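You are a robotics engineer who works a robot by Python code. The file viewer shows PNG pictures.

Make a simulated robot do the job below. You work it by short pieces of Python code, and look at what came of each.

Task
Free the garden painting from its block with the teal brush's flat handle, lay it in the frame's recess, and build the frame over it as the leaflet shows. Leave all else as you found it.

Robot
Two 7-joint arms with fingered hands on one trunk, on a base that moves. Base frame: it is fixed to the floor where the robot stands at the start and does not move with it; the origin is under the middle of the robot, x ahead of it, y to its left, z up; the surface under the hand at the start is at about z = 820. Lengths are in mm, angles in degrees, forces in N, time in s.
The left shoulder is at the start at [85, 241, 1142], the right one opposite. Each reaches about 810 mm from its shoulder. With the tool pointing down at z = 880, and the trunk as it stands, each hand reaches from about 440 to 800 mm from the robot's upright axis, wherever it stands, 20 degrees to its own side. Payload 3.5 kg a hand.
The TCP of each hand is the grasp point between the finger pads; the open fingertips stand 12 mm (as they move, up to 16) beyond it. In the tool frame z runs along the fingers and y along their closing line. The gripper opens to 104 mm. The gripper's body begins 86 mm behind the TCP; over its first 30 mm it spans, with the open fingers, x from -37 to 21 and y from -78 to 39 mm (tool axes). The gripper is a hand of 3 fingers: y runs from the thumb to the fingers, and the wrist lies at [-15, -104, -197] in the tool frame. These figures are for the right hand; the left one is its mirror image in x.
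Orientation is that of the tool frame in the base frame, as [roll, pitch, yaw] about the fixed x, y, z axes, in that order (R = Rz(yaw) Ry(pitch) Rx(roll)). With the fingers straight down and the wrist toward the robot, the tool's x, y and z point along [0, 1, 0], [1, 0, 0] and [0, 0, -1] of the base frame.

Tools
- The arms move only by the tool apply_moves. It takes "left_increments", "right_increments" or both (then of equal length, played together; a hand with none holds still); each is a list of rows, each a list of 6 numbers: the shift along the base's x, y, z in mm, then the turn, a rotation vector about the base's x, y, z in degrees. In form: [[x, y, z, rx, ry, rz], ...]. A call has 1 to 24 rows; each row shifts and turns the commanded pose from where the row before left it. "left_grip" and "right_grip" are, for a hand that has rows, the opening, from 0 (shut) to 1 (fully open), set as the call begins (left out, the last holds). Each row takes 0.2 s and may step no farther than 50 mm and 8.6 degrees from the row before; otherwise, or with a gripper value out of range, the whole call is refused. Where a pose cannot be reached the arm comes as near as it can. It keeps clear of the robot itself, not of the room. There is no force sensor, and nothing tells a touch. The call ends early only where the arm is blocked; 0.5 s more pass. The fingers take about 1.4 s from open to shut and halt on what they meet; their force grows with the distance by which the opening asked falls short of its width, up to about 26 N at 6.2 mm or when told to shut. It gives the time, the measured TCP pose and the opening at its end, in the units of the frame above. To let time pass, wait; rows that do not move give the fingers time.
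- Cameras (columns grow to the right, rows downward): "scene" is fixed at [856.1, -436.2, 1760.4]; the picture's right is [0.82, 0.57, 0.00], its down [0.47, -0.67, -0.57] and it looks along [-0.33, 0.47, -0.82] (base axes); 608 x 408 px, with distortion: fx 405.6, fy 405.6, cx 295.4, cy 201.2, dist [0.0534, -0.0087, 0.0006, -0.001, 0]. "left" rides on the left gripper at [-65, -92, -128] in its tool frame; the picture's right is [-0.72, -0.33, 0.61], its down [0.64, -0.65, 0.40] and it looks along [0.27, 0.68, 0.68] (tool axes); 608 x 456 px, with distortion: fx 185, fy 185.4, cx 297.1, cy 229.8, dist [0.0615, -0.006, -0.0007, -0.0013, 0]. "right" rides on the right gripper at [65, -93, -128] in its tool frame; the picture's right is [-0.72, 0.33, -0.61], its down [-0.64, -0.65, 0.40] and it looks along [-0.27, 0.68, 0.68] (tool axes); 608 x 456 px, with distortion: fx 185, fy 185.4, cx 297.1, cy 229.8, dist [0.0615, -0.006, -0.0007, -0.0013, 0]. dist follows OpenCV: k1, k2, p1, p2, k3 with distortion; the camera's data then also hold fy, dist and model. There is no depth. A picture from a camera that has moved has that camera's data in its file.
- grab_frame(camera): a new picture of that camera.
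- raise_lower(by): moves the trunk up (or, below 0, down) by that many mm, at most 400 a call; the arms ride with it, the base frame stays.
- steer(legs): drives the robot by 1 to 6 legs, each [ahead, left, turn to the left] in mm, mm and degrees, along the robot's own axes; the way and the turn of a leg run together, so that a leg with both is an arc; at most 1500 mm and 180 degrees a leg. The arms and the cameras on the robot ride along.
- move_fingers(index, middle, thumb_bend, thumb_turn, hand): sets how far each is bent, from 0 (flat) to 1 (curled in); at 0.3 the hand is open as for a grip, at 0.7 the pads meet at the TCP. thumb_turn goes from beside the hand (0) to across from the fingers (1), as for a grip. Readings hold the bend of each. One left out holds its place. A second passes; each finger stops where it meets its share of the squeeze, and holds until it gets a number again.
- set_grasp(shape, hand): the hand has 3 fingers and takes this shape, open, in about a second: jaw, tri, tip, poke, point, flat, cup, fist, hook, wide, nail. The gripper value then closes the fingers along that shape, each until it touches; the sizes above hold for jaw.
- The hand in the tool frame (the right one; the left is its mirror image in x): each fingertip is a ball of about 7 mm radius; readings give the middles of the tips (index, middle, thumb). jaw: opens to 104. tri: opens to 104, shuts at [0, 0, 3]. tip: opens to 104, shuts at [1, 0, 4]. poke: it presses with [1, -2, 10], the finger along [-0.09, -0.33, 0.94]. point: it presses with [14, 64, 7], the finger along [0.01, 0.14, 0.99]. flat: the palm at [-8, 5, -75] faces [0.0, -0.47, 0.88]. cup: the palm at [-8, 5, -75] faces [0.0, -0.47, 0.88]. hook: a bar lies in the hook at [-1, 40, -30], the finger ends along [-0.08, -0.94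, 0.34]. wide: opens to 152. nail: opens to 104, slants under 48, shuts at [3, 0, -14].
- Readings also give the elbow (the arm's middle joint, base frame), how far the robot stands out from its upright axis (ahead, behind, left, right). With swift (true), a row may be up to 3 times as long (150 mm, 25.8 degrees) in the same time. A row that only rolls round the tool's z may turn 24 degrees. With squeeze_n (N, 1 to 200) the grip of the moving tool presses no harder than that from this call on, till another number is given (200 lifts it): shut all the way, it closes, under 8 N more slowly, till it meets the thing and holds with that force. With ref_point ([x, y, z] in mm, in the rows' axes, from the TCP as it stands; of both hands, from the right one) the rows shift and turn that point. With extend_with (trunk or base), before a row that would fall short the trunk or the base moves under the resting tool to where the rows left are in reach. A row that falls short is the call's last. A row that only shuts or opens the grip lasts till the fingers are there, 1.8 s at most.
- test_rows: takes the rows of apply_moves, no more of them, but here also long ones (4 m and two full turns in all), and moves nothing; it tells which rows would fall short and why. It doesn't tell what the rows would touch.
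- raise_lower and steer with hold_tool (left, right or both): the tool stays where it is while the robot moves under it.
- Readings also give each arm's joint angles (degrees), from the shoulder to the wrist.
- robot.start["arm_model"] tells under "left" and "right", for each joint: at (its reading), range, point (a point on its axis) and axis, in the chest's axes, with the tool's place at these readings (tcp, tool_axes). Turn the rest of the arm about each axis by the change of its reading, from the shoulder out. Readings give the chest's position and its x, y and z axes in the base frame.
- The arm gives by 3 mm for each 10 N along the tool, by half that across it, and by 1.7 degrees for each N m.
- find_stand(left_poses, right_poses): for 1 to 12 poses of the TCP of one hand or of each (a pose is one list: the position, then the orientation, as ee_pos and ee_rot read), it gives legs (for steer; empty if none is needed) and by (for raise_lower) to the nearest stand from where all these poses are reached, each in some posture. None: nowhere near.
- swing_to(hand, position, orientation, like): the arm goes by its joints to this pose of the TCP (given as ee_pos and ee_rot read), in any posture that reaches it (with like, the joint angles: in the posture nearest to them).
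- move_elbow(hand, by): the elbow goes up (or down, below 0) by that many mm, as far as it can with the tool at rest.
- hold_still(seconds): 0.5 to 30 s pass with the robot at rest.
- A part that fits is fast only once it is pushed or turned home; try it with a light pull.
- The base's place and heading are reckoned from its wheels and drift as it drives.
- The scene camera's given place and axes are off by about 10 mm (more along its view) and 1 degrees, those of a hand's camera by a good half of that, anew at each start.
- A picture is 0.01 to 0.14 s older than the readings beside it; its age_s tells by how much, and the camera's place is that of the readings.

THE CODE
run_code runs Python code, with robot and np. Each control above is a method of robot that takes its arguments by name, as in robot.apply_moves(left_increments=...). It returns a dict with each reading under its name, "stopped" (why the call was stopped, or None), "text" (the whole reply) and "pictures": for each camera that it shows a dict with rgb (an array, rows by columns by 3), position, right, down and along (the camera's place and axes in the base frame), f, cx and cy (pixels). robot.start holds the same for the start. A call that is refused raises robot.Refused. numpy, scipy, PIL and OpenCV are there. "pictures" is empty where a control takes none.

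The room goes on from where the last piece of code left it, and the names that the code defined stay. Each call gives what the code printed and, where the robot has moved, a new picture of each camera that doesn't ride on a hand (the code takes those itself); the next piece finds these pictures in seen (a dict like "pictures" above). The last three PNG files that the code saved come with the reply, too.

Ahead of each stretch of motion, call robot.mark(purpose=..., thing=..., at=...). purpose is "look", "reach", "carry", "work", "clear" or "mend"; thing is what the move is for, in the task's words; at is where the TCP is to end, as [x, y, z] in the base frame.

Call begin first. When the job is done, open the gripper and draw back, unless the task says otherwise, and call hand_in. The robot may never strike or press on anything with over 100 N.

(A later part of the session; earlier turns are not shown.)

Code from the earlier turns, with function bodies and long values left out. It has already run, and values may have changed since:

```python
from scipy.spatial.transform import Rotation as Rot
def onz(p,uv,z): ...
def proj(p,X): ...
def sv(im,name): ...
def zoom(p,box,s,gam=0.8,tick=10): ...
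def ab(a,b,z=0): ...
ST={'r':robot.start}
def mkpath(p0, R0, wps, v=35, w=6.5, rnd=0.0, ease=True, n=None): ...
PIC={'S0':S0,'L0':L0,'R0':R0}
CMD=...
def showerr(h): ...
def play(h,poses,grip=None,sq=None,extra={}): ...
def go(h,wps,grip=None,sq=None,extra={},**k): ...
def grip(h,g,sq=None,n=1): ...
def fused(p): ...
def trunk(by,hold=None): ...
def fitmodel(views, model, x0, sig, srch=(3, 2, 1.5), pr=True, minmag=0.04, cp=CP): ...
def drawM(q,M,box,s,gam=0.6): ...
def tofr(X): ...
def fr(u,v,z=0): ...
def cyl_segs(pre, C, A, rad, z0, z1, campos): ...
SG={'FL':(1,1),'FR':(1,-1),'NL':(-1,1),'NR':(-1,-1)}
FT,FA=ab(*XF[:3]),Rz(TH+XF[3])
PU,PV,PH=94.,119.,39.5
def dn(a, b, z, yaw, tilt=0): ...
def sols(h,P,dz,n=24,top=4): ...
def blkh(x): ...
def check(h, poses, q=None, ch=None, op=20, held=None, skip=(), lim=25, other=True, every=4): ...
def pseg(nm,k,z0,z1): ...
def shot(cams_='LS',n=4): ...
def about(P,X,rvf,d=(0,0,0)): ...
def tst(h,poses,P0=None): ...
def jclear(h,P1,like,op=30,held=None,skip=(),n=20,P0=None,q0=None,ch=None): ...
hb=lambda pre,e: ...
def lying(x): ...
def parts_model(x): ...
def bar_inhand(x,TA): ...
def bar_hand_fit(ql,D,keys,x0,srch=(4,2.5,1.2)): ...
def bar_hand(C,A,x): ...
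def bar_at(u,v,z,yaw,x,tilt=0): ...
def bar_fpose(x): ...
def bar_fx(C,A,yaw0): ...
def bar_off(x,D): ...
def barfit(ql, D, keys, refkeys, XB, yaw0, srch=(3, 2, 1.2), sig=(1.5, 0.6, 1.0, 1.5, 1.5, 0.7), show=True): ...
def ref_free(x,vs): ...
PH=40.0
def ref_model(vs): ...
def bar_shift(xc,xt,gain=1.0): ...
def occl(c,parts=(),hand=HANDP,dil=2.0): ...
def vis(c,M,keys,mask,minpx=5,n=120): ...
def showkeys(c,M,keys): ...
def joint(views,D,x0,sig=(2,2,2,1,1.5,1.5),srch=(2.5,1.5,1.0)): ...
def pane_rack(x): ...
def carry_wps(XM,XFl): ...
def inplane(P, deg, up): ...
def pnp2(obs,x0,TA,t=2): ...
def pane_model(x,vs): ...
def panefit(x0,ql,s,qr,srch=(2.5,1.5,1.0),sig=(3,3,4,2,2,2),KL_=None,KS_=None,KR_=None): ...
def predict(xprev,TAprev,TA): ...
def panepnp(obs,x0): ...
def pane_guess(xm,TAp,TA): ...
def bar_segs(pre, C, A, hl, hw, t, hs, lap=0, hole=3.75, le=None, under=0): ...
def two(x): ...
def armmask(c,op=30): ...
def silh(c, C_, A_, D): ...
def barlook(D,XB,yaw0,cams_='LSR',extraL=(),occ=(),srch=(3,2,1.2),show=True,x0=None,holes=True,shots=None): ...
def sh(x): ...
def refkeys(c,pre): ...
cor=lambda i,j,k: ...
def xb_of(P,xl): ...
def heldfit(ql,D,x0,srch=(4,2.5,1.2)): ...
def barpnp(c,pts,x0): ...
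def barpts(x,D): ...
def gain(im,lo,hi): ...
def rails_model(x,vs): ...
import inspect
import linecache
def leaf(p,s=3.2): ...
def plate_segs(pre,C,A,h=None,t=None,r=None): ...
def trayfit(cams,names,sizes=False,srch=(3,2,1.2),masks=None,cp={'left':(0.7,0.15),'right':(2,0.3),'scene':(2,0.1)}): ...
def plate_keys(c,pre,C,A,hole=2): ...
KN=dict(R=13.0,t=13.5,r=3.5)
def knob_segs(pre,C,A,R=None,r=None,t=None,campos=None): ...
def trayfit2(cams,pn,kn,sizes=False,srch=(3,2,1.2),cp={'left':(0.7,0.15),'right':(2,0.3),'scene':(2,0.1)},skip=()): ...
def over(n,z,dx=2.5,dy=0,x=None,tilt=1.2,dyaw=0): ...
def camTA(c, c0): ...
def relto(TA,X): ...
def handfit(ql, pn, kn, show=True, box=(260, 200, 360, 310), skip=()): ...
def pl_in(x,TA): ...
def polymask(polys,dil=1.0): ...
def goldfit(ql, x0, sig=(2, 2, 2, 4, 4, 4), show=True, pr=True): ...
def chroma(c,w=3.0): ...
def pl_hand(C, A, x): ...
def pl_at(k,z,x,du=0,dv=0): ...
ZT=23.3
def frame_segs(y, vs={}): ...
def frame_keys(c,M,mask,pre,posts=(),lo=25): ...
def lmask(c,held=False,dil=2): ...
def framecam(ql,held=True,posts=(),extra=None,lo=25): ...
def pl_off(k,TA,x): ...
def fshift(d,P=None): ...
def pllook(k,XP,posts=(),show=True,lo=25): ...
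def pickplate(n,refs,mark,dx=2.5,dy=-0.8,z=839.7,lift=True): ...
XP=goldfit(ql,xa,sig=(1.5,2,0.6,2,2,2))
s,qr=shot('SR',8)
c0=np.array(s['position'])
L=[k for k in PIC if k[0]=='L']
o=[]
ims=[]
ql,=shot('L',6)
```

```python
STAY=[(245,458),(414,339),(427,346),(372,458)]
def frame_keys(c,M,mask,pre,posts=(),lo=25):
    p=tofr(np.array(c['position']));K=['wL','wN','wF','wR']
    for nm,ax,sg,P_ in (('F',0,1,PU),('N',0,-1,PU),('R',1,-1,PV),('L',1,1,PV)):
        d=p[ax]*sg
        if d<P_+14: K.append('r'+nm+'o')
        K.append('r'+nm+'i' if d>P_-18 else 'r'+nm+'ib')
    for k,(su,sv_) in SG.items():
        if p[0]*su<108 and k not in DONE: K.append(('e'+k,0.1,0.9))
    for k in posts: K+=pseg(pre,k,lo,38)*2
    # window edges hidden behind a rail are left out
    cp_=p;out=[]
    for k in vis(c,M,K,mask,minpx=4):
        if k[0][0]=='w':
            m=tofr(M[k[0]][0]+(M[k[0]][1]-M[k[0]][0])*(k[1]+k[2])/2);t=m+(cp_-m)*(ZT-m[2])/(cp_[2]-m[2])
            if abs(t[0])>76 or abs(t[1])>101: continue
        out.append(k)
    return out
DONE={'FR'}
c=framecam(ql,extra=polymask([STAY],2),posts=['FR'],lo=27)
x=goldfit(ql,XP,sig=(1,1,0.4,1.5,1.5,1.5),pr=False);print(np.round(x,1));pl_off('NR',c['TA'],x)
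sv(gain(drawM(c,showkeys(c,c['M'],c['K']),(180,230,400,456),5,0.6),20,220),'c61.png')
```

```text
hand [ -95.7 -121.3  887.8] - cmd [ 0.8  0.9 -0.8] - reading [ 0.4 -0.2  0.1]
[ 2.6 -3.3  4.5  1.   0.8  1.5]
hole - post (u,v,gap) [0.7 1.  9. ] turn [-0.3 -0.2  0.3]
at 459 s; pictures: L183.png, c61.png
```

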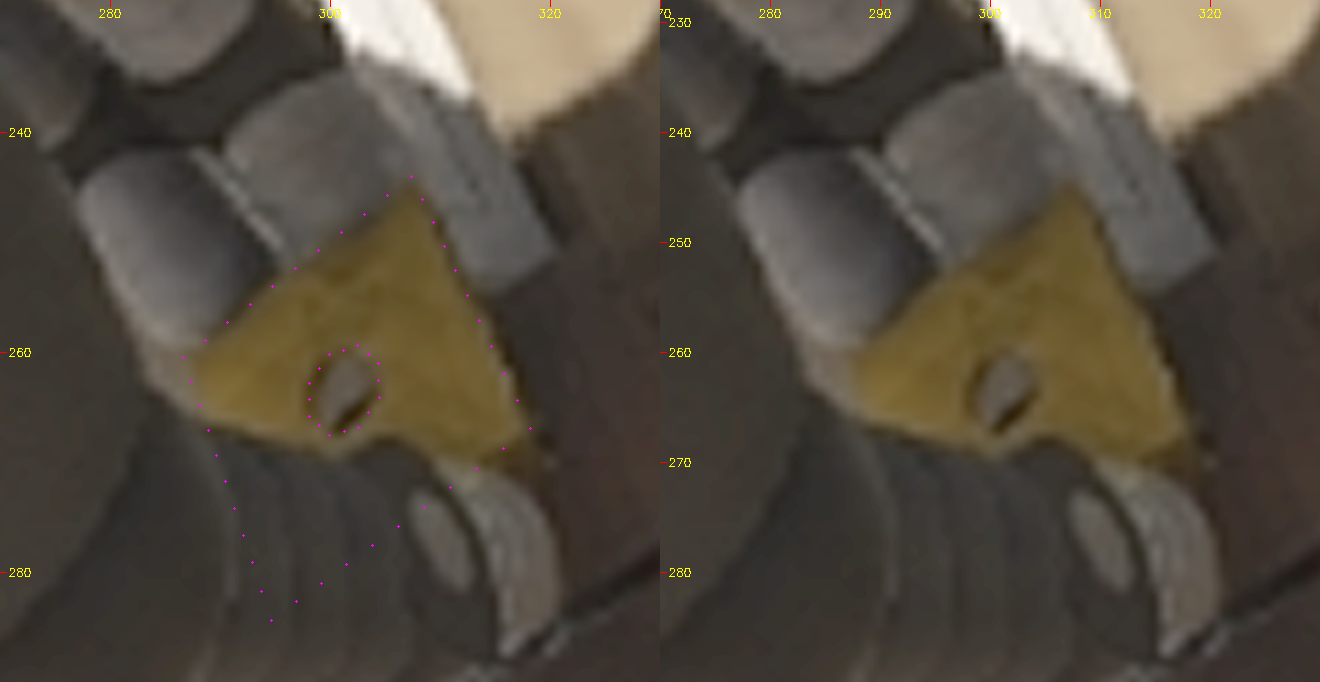

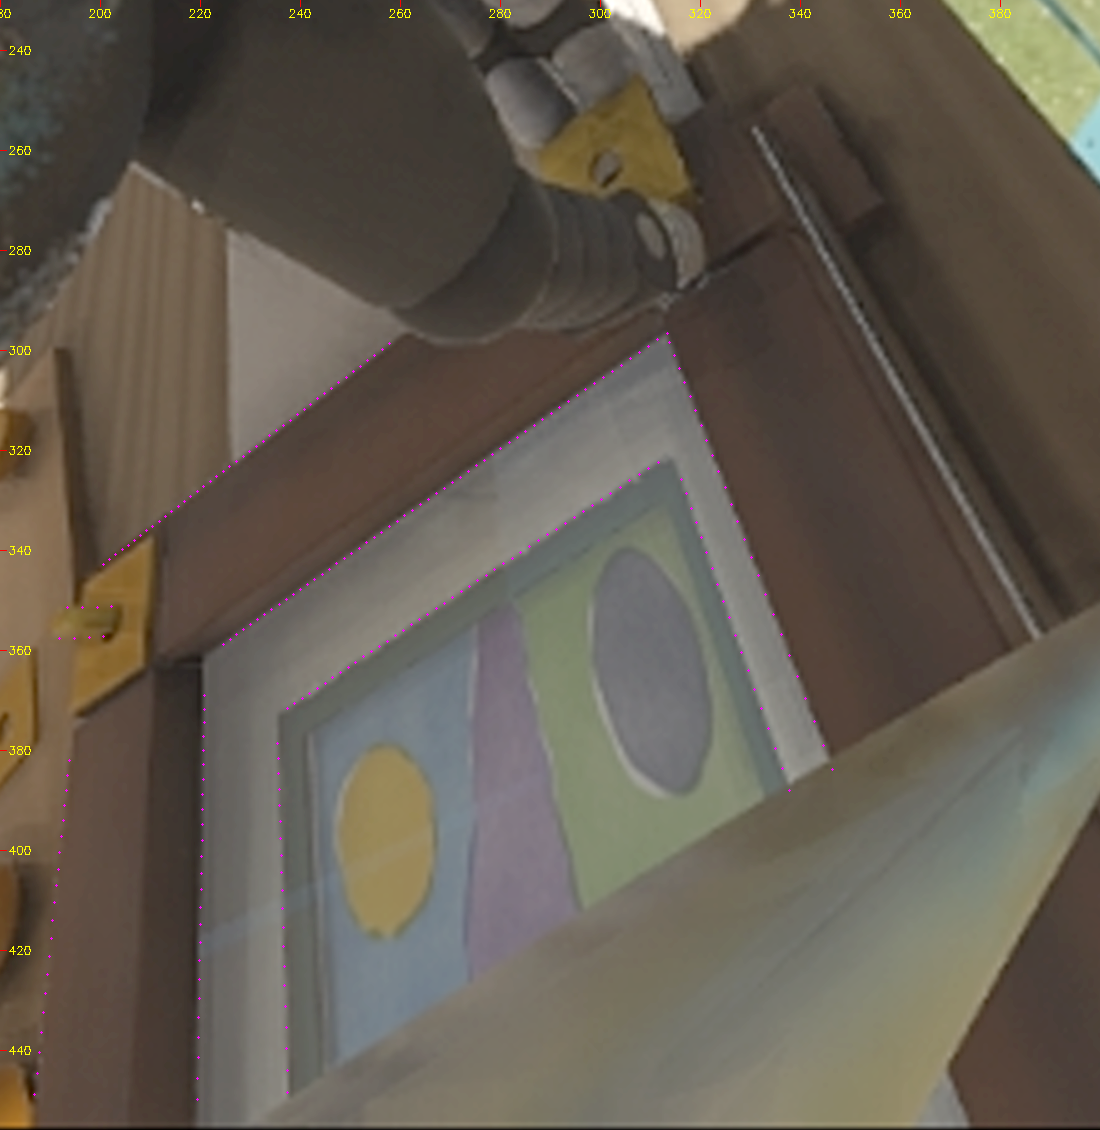

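```python
robot.mark(purpose='carry',thing='second square corner plate',at=[float(x) for x in fr(-PU,-PV,36)])
XP=x.copy()
def pllook(k,XP,posts=(),show=True,lo=27,extra=None):
    ql,=shot('L',6);c=framecam(ql,posts=posts,lo=lo,extra=extra);x=goldfit(ql,XP,sig=(1,1,0.5,2,2,2),show=False,pr=False);print('in hand',np.round(x,1),ST['r']['left_fingertips']);o,r=pl_off(k,c['TA'],x);ST['c']=c
    M={**plate_segs('p',*pl_in(x,c['TA'])),**{q:v for q,v in c['M'].items() if q[:3] in('A'+k,'t'+k)}};b=(280,238,325,283)
    a=np.vstack([gain(drawM(c,{q:v for q,v in M.items() if q[1]!='B'},b,10,0.6),20,210),gain(zoom(c,b,10,0.6),20,210)])
    w=gain(drawM(c,showkeys(c,c['M'],c['K']),(160,96,520,456),2.5,0.6),20,220)
    sv(np.hstack([a,w]),ql['name']+'.png');return o,x
go('left',[fshift((-0.7,-1.0,-7))],v=4)
o,x=pllook('NR',XP,['FR'],extra=polymask([[(225,458),(410,320),(450,340),(420,458)]],2))
```

```text
t 459.9 stopped None base [-1.9, -2.5, 0.1] chest [9.4, 1.0, 1394.9]
  left [170.0, 43.6, 880.7] [178.7, 0.6, 10.1] w 20.9 q [-9.9, 29.1, -47.2, 115.7, 31.8, -53.6, -35.0] elb [-5.0, 368.6, 1121.0]
  ab [174.4  19.5 880.7] err [ 0.1  1.3 -0.9] [-0.16  0.27  0.08]
['L184']
hand [ -96.8 -121.2  881.7] - cmd [0.3 2.  0.1] - reading [-0.5  0.5 -0.3]
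in hand [ 2.9 -3.5  4.5  0.9  1.   1.5] [[-6.0, 14.2, 4.3], [11.0, 15.9, 4.1], [-0.3, -24.6, 1.9]]
hole - post (u,v,gap) [-0.1  1.3  2.8] turn [-0.3 -0.4  0.2]
at 460 s; pictures: scene, L184.png
```

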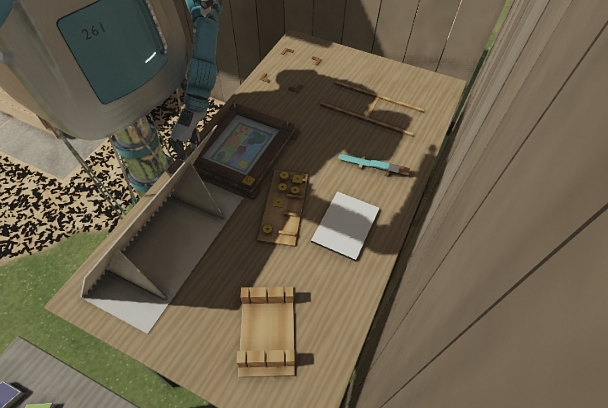

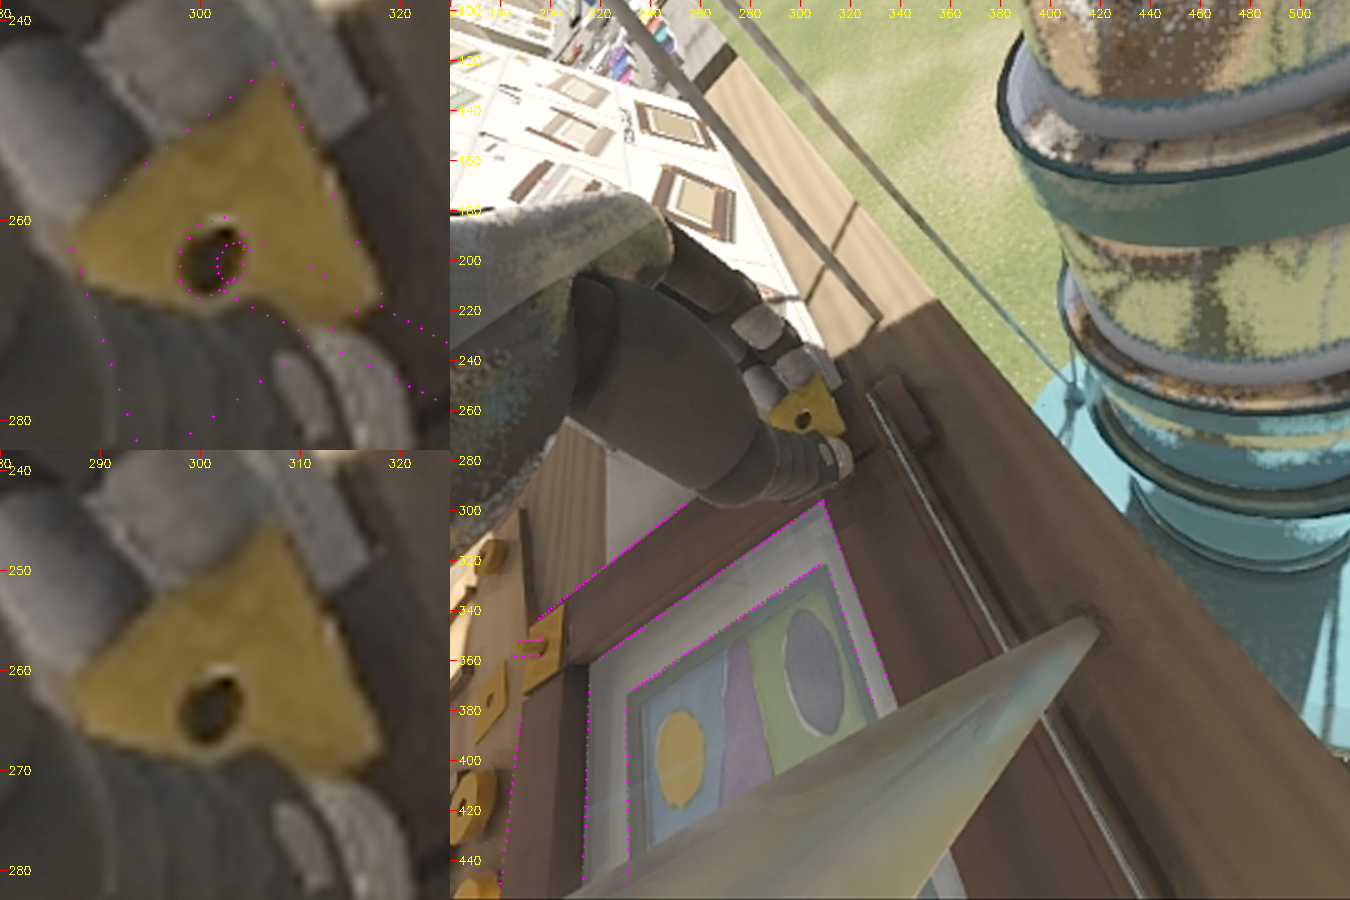

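```python
go('left',[fshift((0.0,-1.1,-2.0))],v=4)
STM=polymask([[(200,458),(410,325),(450,340),(400,458)]],2)
o,x=pllook('NR',XP,['FR'],extra=STM)
```

```text
t 460.4 stopped None base [-1.9, -2.5, 0.1] chest [9.5, 0.9, 1394.9]
  left [171.3, 42.2, 879.7] [178.7, 0.6, 10.1] w 20.9 q [-9.6, 28.6, -47.4, 115.0, 31.8, -53.4, -35.2] elb [-2.1, 368.4, 1119.6]
  ab [175.5  17.9 879.7] err [1.2 0.8 0.1] [-0.16  0.27  0.08]
['L185']
hand [ -95.8 -123.3  879.7] - cmd [1.3 1.  0.1] - reading [-0.4  0.4 -0.4]
in hand [ 2.9 -3.4  4.5  0.9  0.5  1.1] [[-6.0, 14.2, 4.3], [11.0, 15.9, 4.1], [-0.3, -24.6, 1.9]]
hole - post (u,v,gap) [ 0.9 -1.   0.9] turn [-0.4  0.2  0.7]
at 460 s; pictures: scene, L185.png
```

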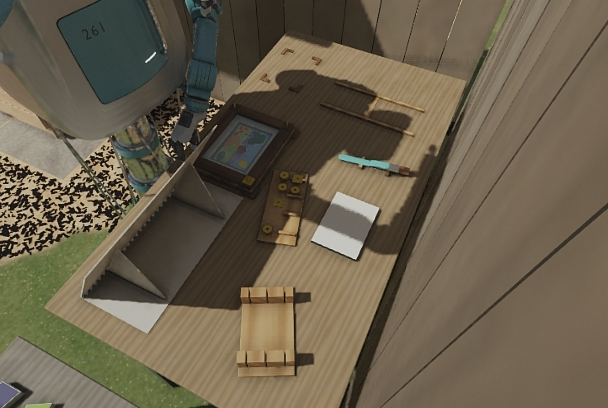

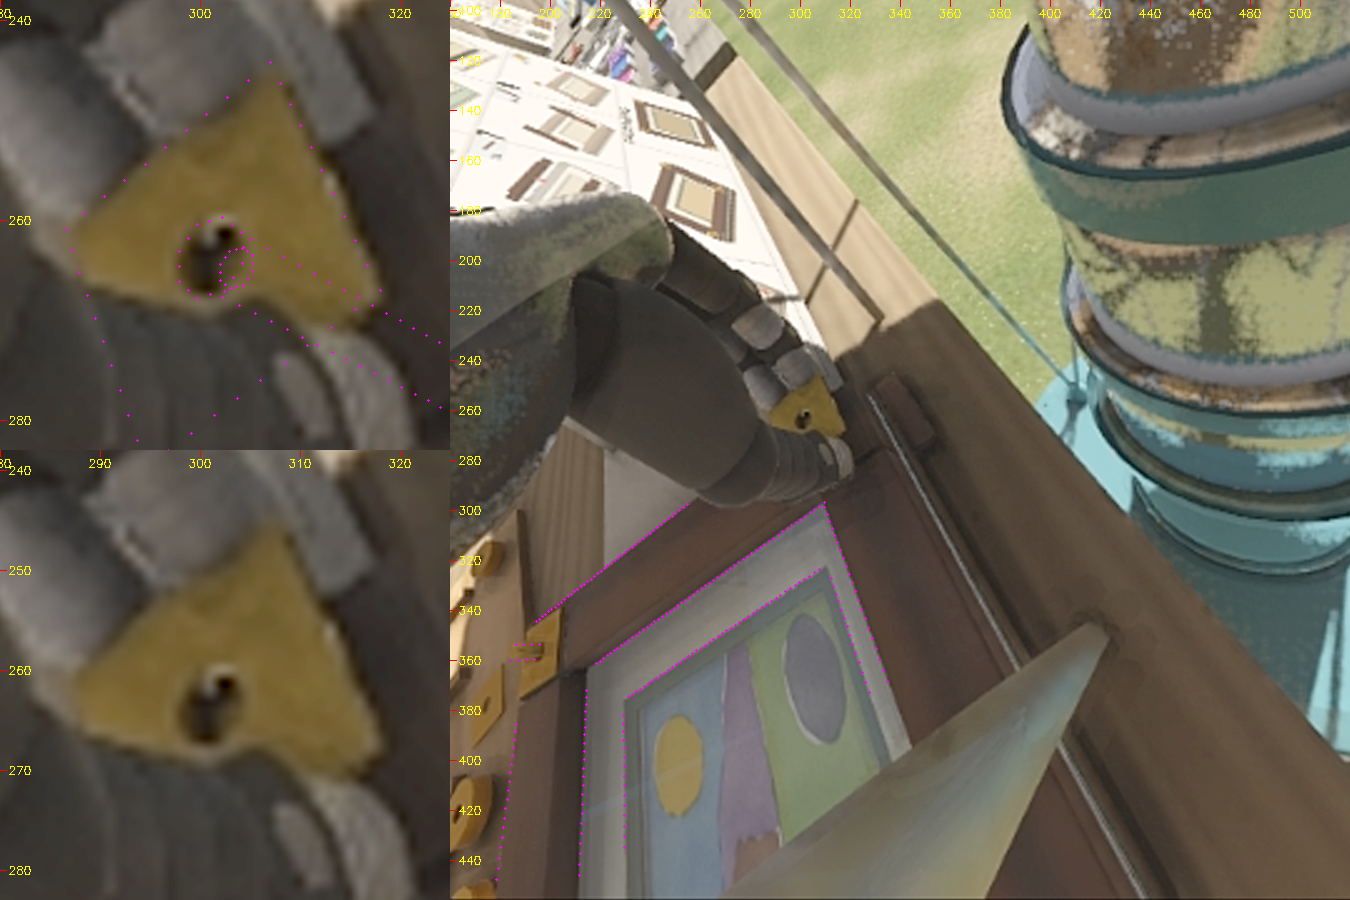

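```python
P=CMD['left'];play('left',[fshift(d,P) for d in [(-0.7,0.6,-1.0),(-0.7,0.6,-4.8)]])
o,x=pllook('NR',XP,['FR'],extra=STM)
```

```text
t 461.1 stopped None base [-1.9, -2.5, 0.1] chest [9.5, 0.9, 1394.9]
  left [169.9, 43.3, 874.2] [178.7, 0.6, 10.1] w 20.9 q [-9.7, 28.6, -47.6, 114.1, 31.8, -52.6, -35.6] elb [-2.4, 367.4, 1121.8]
  ab [174.3  19.2 874.2] err [ 0.7  1.5 -0.6] [-0.16  0.27  0.08]
['L186']
hand [ -96.8 -122.7  875.2] - cmd [1.  1.  0.4] - reading [0.6 0.  0.7]
in hand [ 2.8 -3.9  4.6  1.3  1.   1.3] [[-6.0, 14.2, 4.3], [11.0, 15.9, 4.1], [-0.3, -24.6, 1.9]]
hole - post (u,v,gap) [-0.2  0.2 -3.7] turn [ 0.  -0.4  0.5]
at 461 s; pictures: scene, L186.png
```

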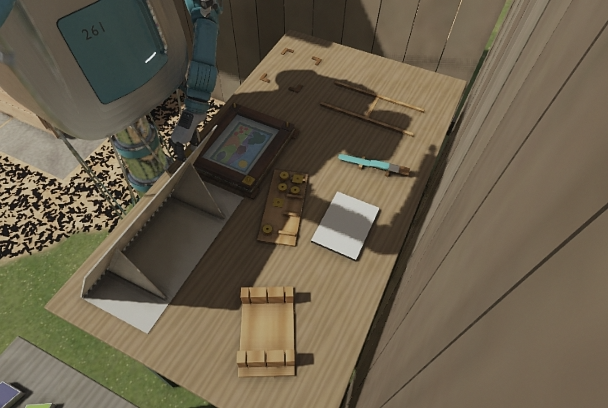

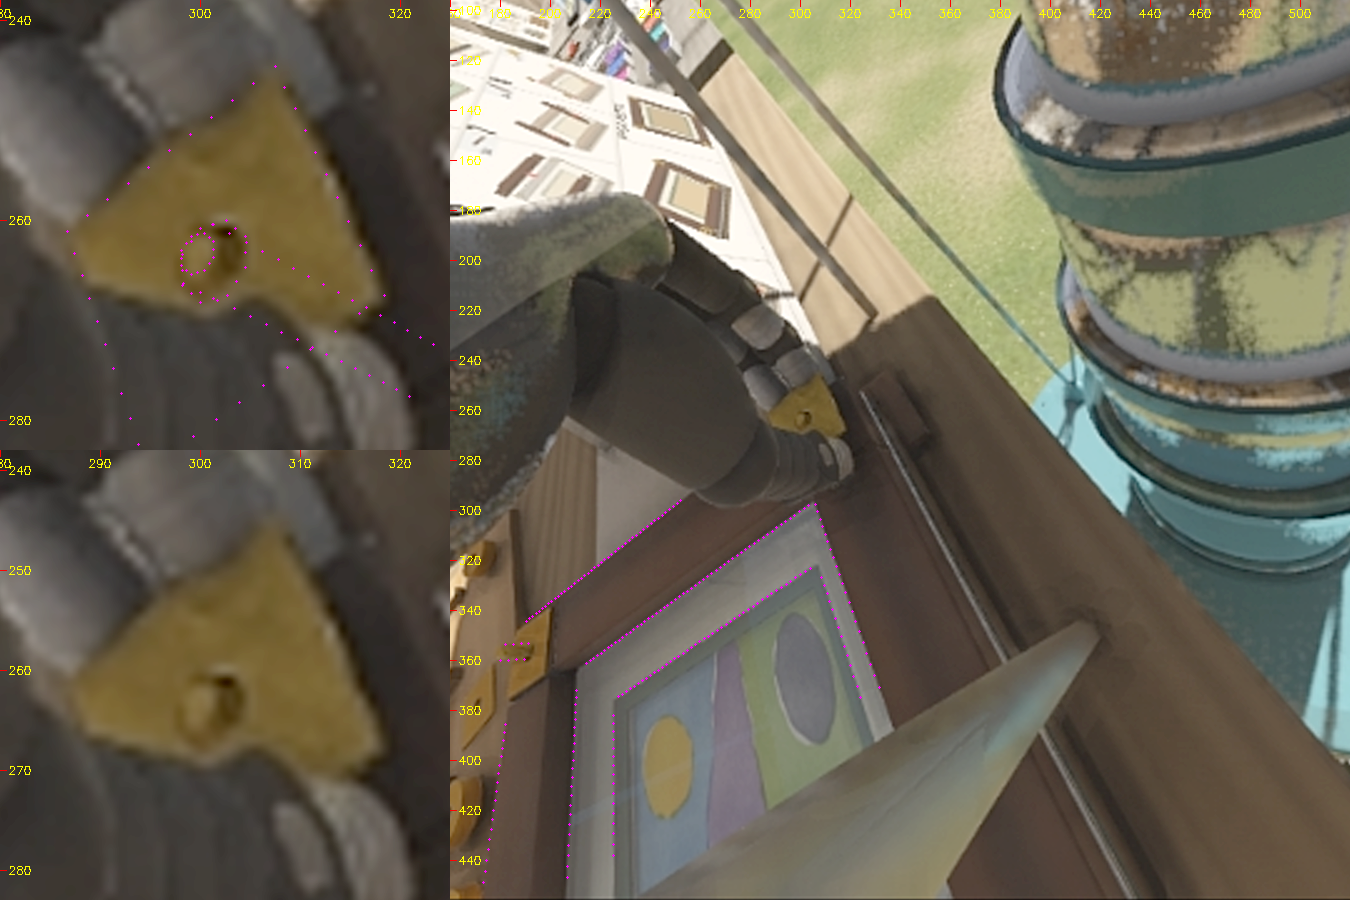

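```python
P=CMD['left'];play('left',[fshift(d,P) for d in [(0,0,-2.5),(0,0,-5.2)]])
robot.mark(purpose='clear',thing='second square corner plate',at=[float(x) for x in fr(-PU,-PV+25,70)])
grip('left',0.35)
ql,=shot('L',6);c=framecam(ql,posts=['FR'],extra=STM,lo=27)
def showcorner(c,k,name,knob=False):
    C=fr(SG[k][0]*PU,SG[k][1]*PV,ZT+1.6);u=proj(c,[C])[0];b=(int(u[0])-36,int(u[1])-36,int(u[0])+36,int(u[1])+36)
    M={**{q:v for q,v in plate_segs('p',C,FA).items() if q[1]!='B'},**{q:v for q,v in c['M'].items() if q[:3] in('t'+k,)}}
    if knob: M.update(knob_segs('k',C+[0,0,KN['t']],FA))
    sv(np.hstack([gain(drawM(c,M,b,9,0.6),20,210),gain(zoom(c,b,9,0.6),20,210)]),name)
showcorner(c,'NR','c66.png')
```

```text
t 461.9 stopped None base [-1.9, -2.5, 0.1] chest [9.3, 1.0, 1395.0]
  left [169.9, 41.8, 871.0] [178.7, 0.5, 10.1] w 20.9 q [-9.6, 28.4, -47.8, 113.1, 31.9, -51.8, -36.1] elb [-3.8, 364.0, 1118.8]
  ab [174.1  17.7 871. ] err [0.5 0.  1.4] [-0.16  0.17  0.08]
t 463.3 stopped None base [-1.9, -2.5, 0.1] chest [9.4, 0.8, 1394.9]
  left [169.9, 41.6, 870.6] [178.8, 0.6, 10.1] w 38.1 q [-9.6, 28.4, -47.8, 113.0, 31.9, -51.9, -36.0] elb [-3.8, 364.0, 1118.8]
  ab [174.   17.5 870.6] err [ 0.4 -0.2  1. ] [-0.06  0.27  0.08]
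  tips [[-6.5, 24.5, 5.4], [10.7, 25.1, 4.1], [-0.2, -29.6, 2.9]] bend [0.55, 0.56, 0.55, 1.0]
['L187']
hand [ -97.2 -123.2  870.5] - cmd [0.7 0.5 0.9] - reading [0.  0.1 0.1]
at 463 s; pictures: scene, c66.png
```

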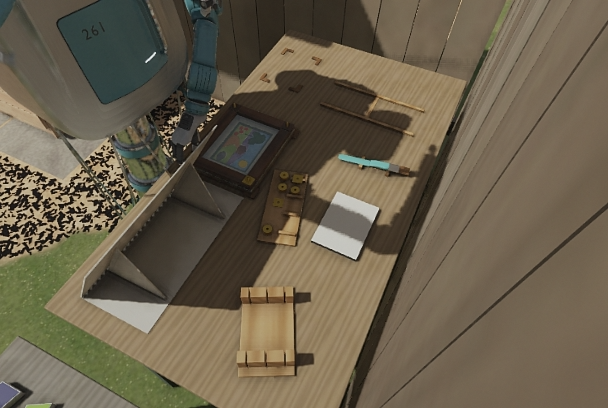

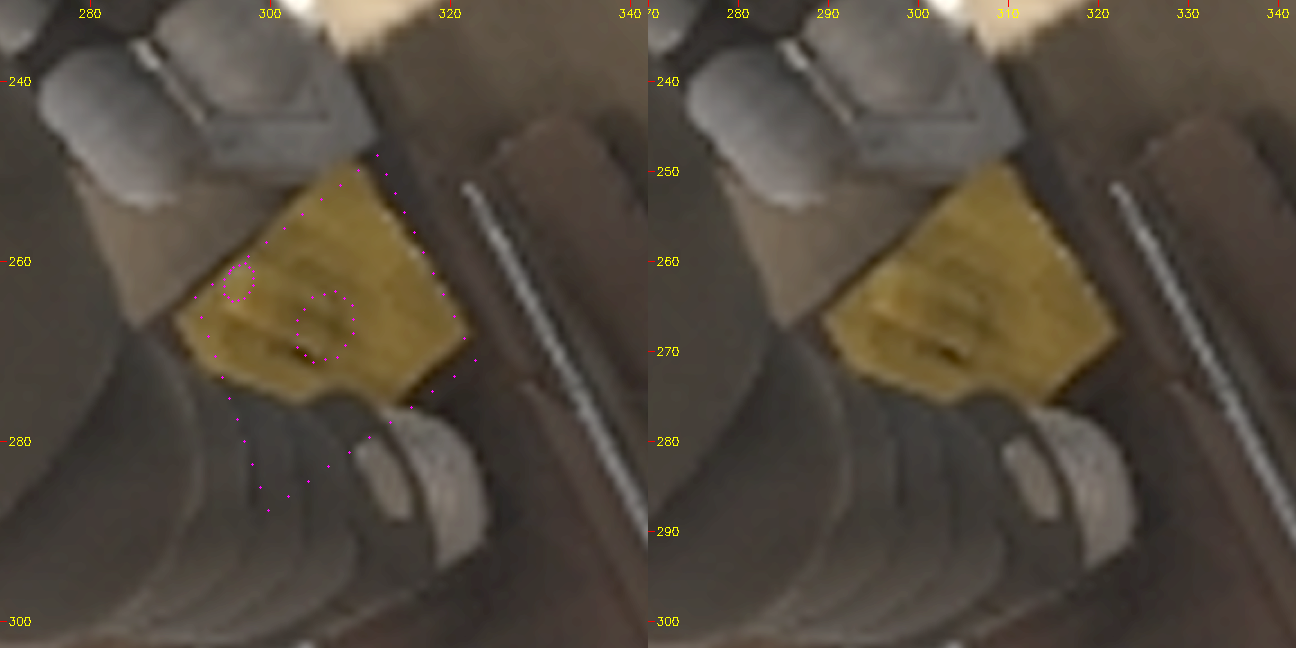

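```python
def cornerfit(c,k,polys=(),x0=None,name=None,sig=(0.8,0.8,2,3,3,8)):
    f=lambda x:plate_segs('p',fr(SG[k][0]*PU+x[0],SG[k][1]*PV+x[1],ZT+1.6+x[2]),FA@Rot.from_rotvec(np.radians(x[3:6])).as_matrix())
    x0=np.zeros(6) if x0 is None else np.array(x0,float);m=polymask(polys,1) if len(polys) else occl(c,[],dil=1)
    M=f(x0);m=m|occl(c,[{q:v for q,v in cyl_segs('s',fr(SG[k][0]*PU,SG[k][1]*PV),FA,3.2,ZT,PH+0.5,np.array(c['position'])).items()}],hand=None,dil=1.5)
    K=vis(c,M,[('pT'+e,0.08,0.92) for e in 'NFRL'],m,minpx=2)
    x,cs=fitmodel([(c,K,2,0.3)],f,x0,sig,srch=(3,1.5,1),minmag=0.015,cp={'left':(0.01,0.005),'right':(0.01,0.005),'scene':(0.01,0.005)})
    if name:
        u=proj(c,[fr(SG[k][0]*PU,SG[k][1]*PV,ZT)])[0];b=(int(u[0])-30,int(u[1])-30,int(u[0])+30,int(u[1])+30)
        sv(np.hstack([gain(drawM(c,{q:v for q,v in f(x).items() if q[1]!='B'},b,10,0.6),20,210),gain(zoom(c,b,10,0.6),20,210)]),name)
    return x
x=cornerfit(c,'NR',[[(280,268),(286,267),(292,272),(302,275.5),(308,274),(316,277),(324,290),(280,300)]],[0,-0.5,0,0,0,5],'c67.png')
```

```text
x [0.49, -0.44, 1.0, 0.39, -0.4, 8.32]
sd [0.38, 0.61, 0.88, 1.4, 1.63, 1.18]
    left [-0.0, -0.0, -0.0, -0.0, 0.0, -0.0] [-0.03, -0.07, 0.01, -0.03, -0.08]
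at 463 s; pictures: c67.png
```

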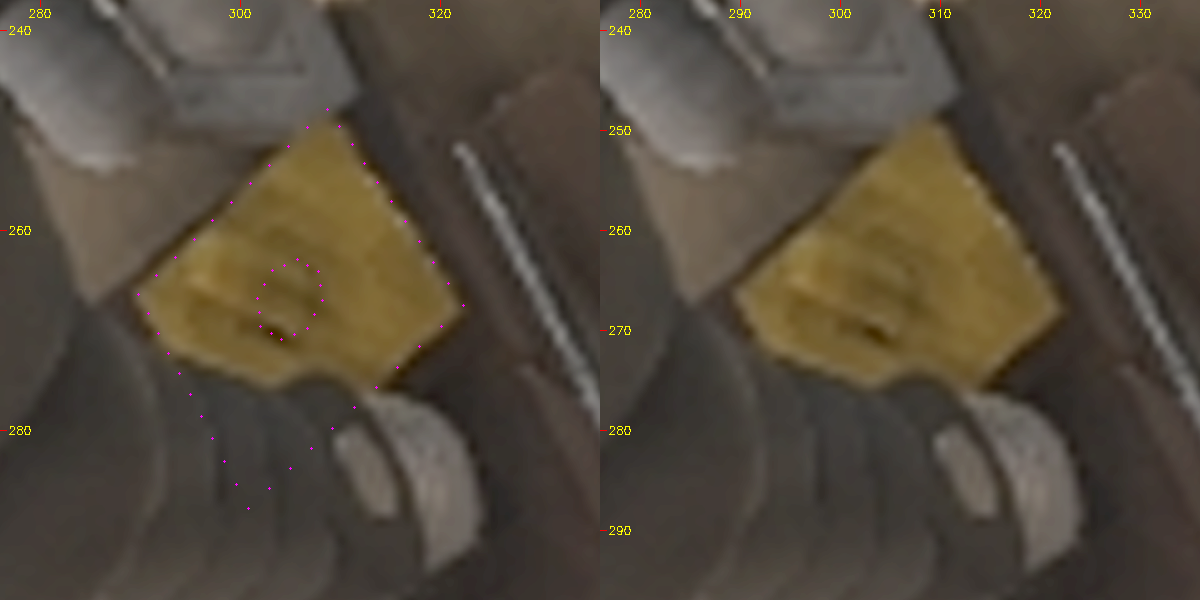

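```python
Xp=fr(-PU,-PV,ZT);print('post in tool',np.round(relto(c['TA'],Xp),1))
robot.mark(purpose='mend',thing='second square corner plate (turned 8 degrees)',at=[float(x) for x in fr(-PU-2.5,-PV-1.5,38)])
P=CMD['left'];play('left',[fshift((0.5,2.6,4.5),P)])
grip('left',0.09)
ql,=shot('L',4);c=framecam(ql,posts=['FR'],extra=STM,lo=27);print('post in tool',np.round(relto(c['TA'],Xp),1));showcorner(c,'NR','c68.png')
```

```text
post in tool [ 3.5 -4.4 14.4]
t 463.9 stopped None base [-1.9, -2.5, 0.1] chest [9.4, 0.8, 1394.9]
  left [170.0, 44.7, 873.9] [178.8, 0.6, 10.1] w 37.5 q [-9.7, 29.1, -47.5, 114.0, 32.2, -52.2, -35.8] elb [-5.4, 369.0, 1124.4]
  ab [174.6  20.6 873.9] err [ 0.5  0.3 -0.2] [-0.06  0.27  0.08]
t 465.1 stopped None base [-1.9, -2.5, 0.1] chest [9.5, 0.9, 1394.9]
  left [170.1, 44.3, 874.2] [178.7, 0.6, 10.1] w 10.4 q [-9.7, 29.0, -47.6, 114.0, 32.2, -52.2, -35.8] elb [-7.0, 369.9, 1123.9]
  ab [174.6  20.2 874.2] err [ 0.5 -0.2  0.1] [-0.16  0.27  0.08]
  tips [[-6.1, 11.3, 4.0], [10.9, 11.9, 4.2], [-0.3, -11.7, 2.9]] bend [0.68, 0.66, 0.66, 1.0]
['L188']
hand [ -96.3 -120.6  874.3] - cmd [1.1 0.5 0.2] - reading [ 0.5  0.2 -0.4]
post in tool [ 2.5 -1.9 18.3]
at 465 s; pictures: scene, c68.png
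```

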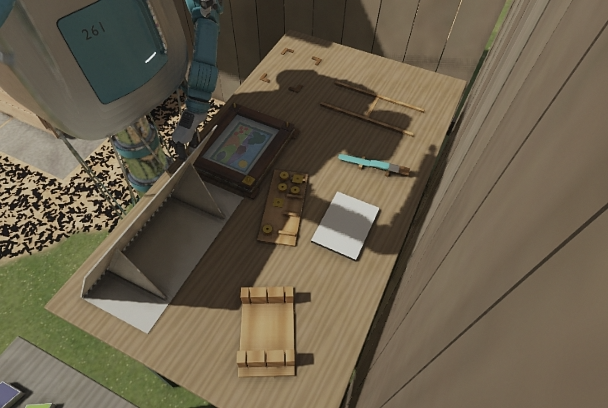

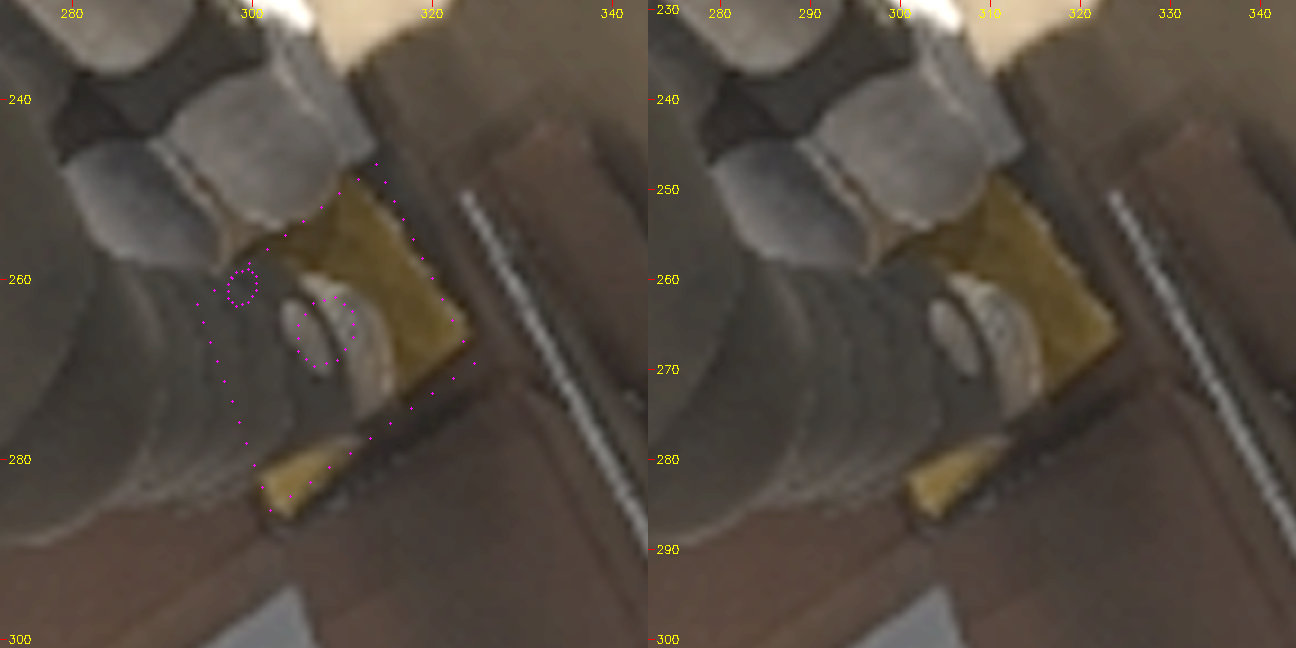

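```python
P=CMD['left'];e=c['TA'][0]-P[0];P1_=fshift((0,1.2,-2.5),P);P2_=fshift((0,1.2,-5.0),P);Xa=Xp-e
tw=[about(P2_,Xa,(0,0,y),(0,0,0)) for y in (0,-2.8,-5.8,-8.5,-8.5)]
Pu=tw[-1];po=[P1_,P2_]+tw+[(Pu[0]+[0,0,z],Pu[1]) for z in (5,16,30)]
print(tst('left',po));check('left',po,op=10,every=0,lim=15)
play('left',po)
ql,=shot('L',6);sv(gain(zoom(ql,(260,220,380,340),8,0.6),20,210),'c69.png')
```

```text
every row is in reach
  clearances {'leaflet': (10.9, 2, 'h4'), 'postNR': (1.6, 2, 'h2'), 'railN': (1.3, 6, 'h1'), 'railR': (1.5, 6, 'h1')}
t 467.5 stopped None base [-1.9, -2.5, 0.1] chest [9.5, 0.9, 1394.9]
  left [169.0, 45.4, 898.8] [179.0, 0.4, 1.5] w 9.0 q [-4.3, 31.6, -50.6, 118.1, 38.0, -58.2, -39.4] elb [21.2, 379.9, 1127.0]
  ab [173.7  21.4 898.8] err [-0.3 -0.5 -0.3] [ 0.16  0.06 -0.02]
['L189']
at 468 s; pictures: scene, c69.png
```

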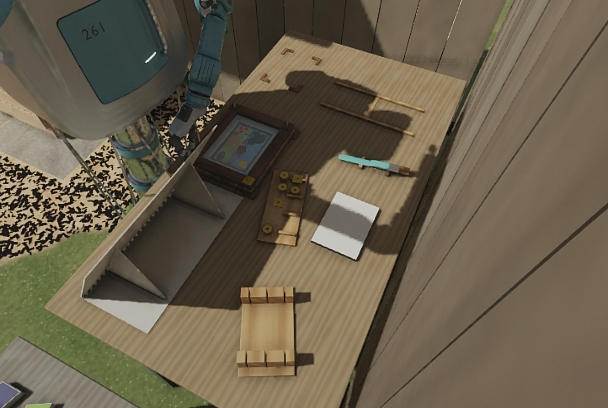

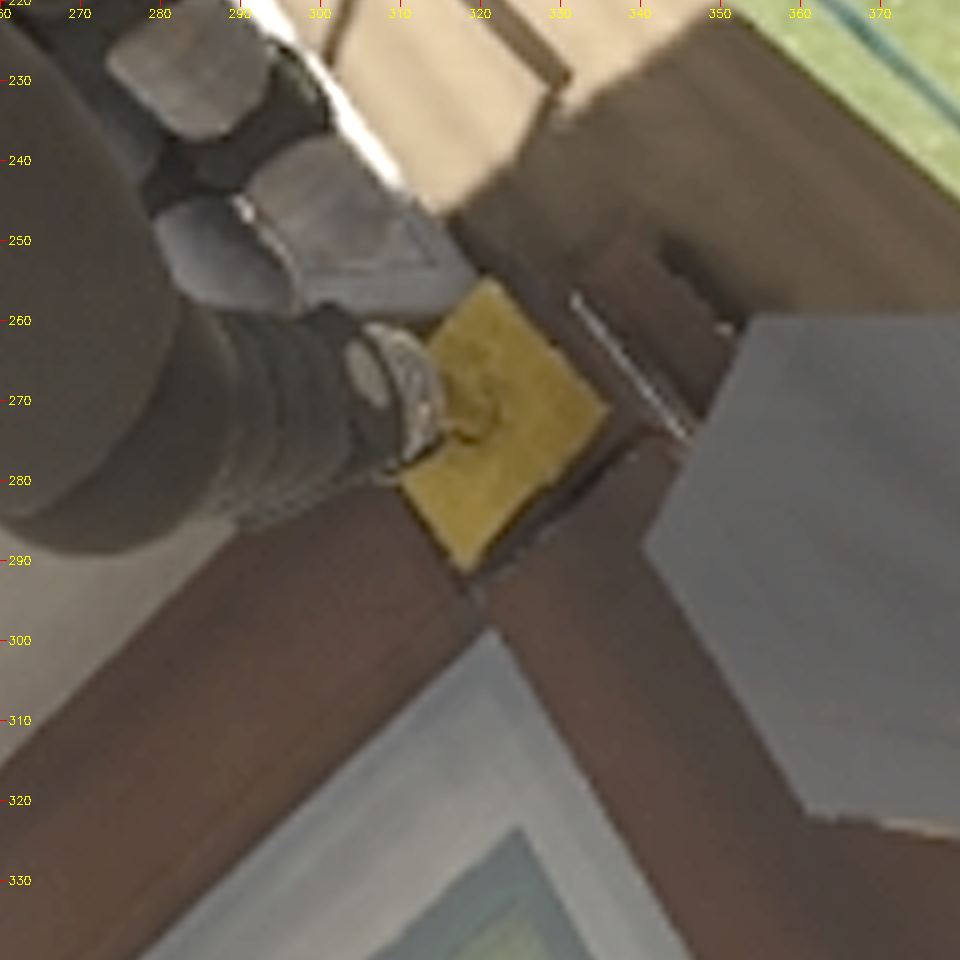

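```python
sv(gain(zoom(ql,(0,0,608,456),1.6,0.6),10,220),'c70.png')
ex=polymask([[(338,288),(352,257),(608,257),(608,456),(400,456),(360,324)]],2)
c=framecam(ql,held=True,posts=['FR'],extra=ex,lo=27)
x=cornerfit(c,'NR',[[(280,258),(302,257),(312,261),(317,270),(314,277),(308,281),(280,295)]],[0,-0.5,0,0,0,3],'c67.png')
```

```text
hand [ -96.9 -119.6  899.3] - cmd [ 0.5 -0.1  0.2] - reading [0.  0.1 0.3]
x [0.48, -0.65, 1.54, -0.91, -0.79, 3.62]
sd [0.3, 0.6, 0.92, 1.49, 2.11, 1.44]
    left [-0.0, 0.0, -0.0, 0.0, 0.0, -0.0] [-0.0, -0.01, -0.02, 0.05]
at 468 s; pictures: c70.png, c67.png
```

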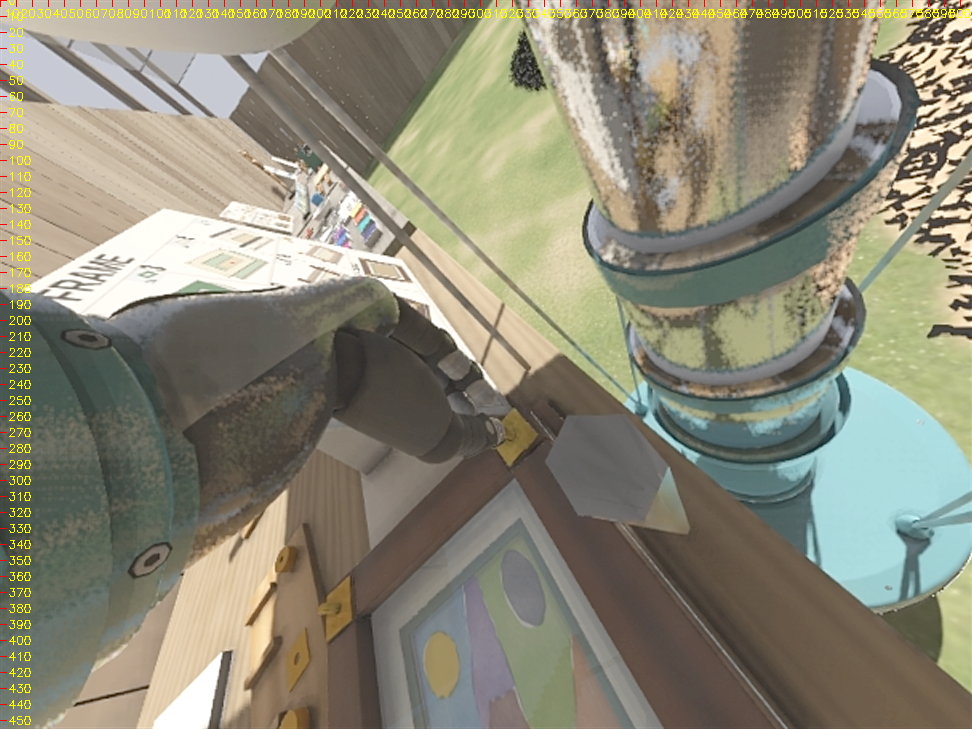

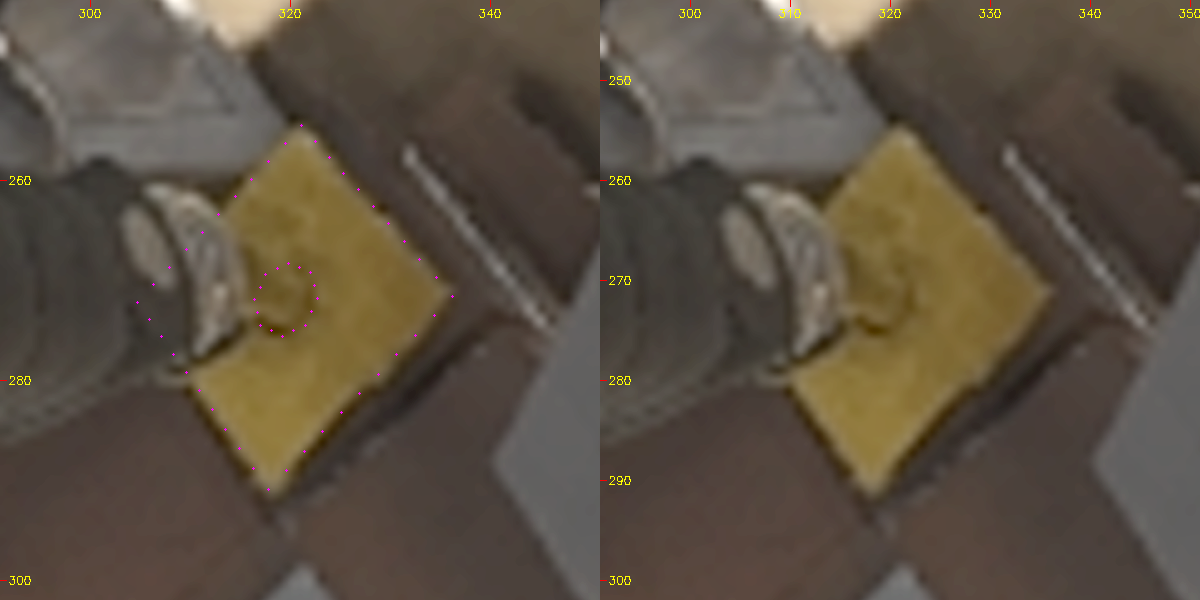

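```python
DONE={'FR','NR'}
P=CMD['left'];Ph=over('P1',884,-5.3,-0.2,dyaw=15);Pg=over('P1',840,-5.3,-0.2,dyaw=15)
po=mkpath(*P,[(P[0]+ab(14,42,6),P[1]),dn(330,105,912,-78),(Ph[0]+ab(-25,0,14),Ph[1]),Ph],v=40,w=8,rnd=1.0);t=tst('left',po+[Pg]);print(len(po),t)
check('left',po+[Pg],op=20,every=3,skip=('tray','table'))
if 'every row' in t:
    robot.mark(purpose='reach',thing='third square corner plate',at=[float(x) for x in Pg[0]])
    play('left',po)
    r=robot.set_grasp(shape='tip',hand='left');ST['r']=r;print(r['left_grip_width'],r['left_fingertips'],r['left_bend'])
    ql,=shot('L',5);sv(gain(zoom(ql,(180,130,480,400),3.6,0.6),20,220),'c71.png')
```

```text
11 every row is in reach
   0 [179  37 901] [ -1  37 -54 119  41 -55 -37] 0.0
   3 [260  85 909] [ 16  49 -63 115  51 -43 -27] 0.0
   6 [366 106 908] [ 29  49 -68 103  58 -36 -18] 0.0
   9 [467 110 892] [ 36  40 -67  83  61 -33 -15] 0.0
   11 [481 110 840] [ 37  33 -69  66  73 -26 -31] 0.0
  clearances {'postNR': (17.3, 0, 'h1')}
t 470.2 stopped None base [-1.9, -2.5, 0.1] chest [9.3, 0.9, 1395.3]
  left [462.5, 175.2, 881.9] [178.6, 0.1, 40.8] w 9.1 q [21.3, 25.8, -33.1, 76.1, 54.5, -48.8, -36.8] elb [146.5, 356.1, 1144.1]
  ab [482.4 109.1 881.9] err [ 1.  -0.4 -2.1] [-0.22 -0.02  0.1 ]
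99.5 [[-0.5, 58.1, 3.5], [8.8, -3.6, -43.9], [-0.1, -55.7, 3.0]] [0.31, 0.91, 0.32, 0.97]
['L190']
at 471 s; pictures: scene, c71.png
```

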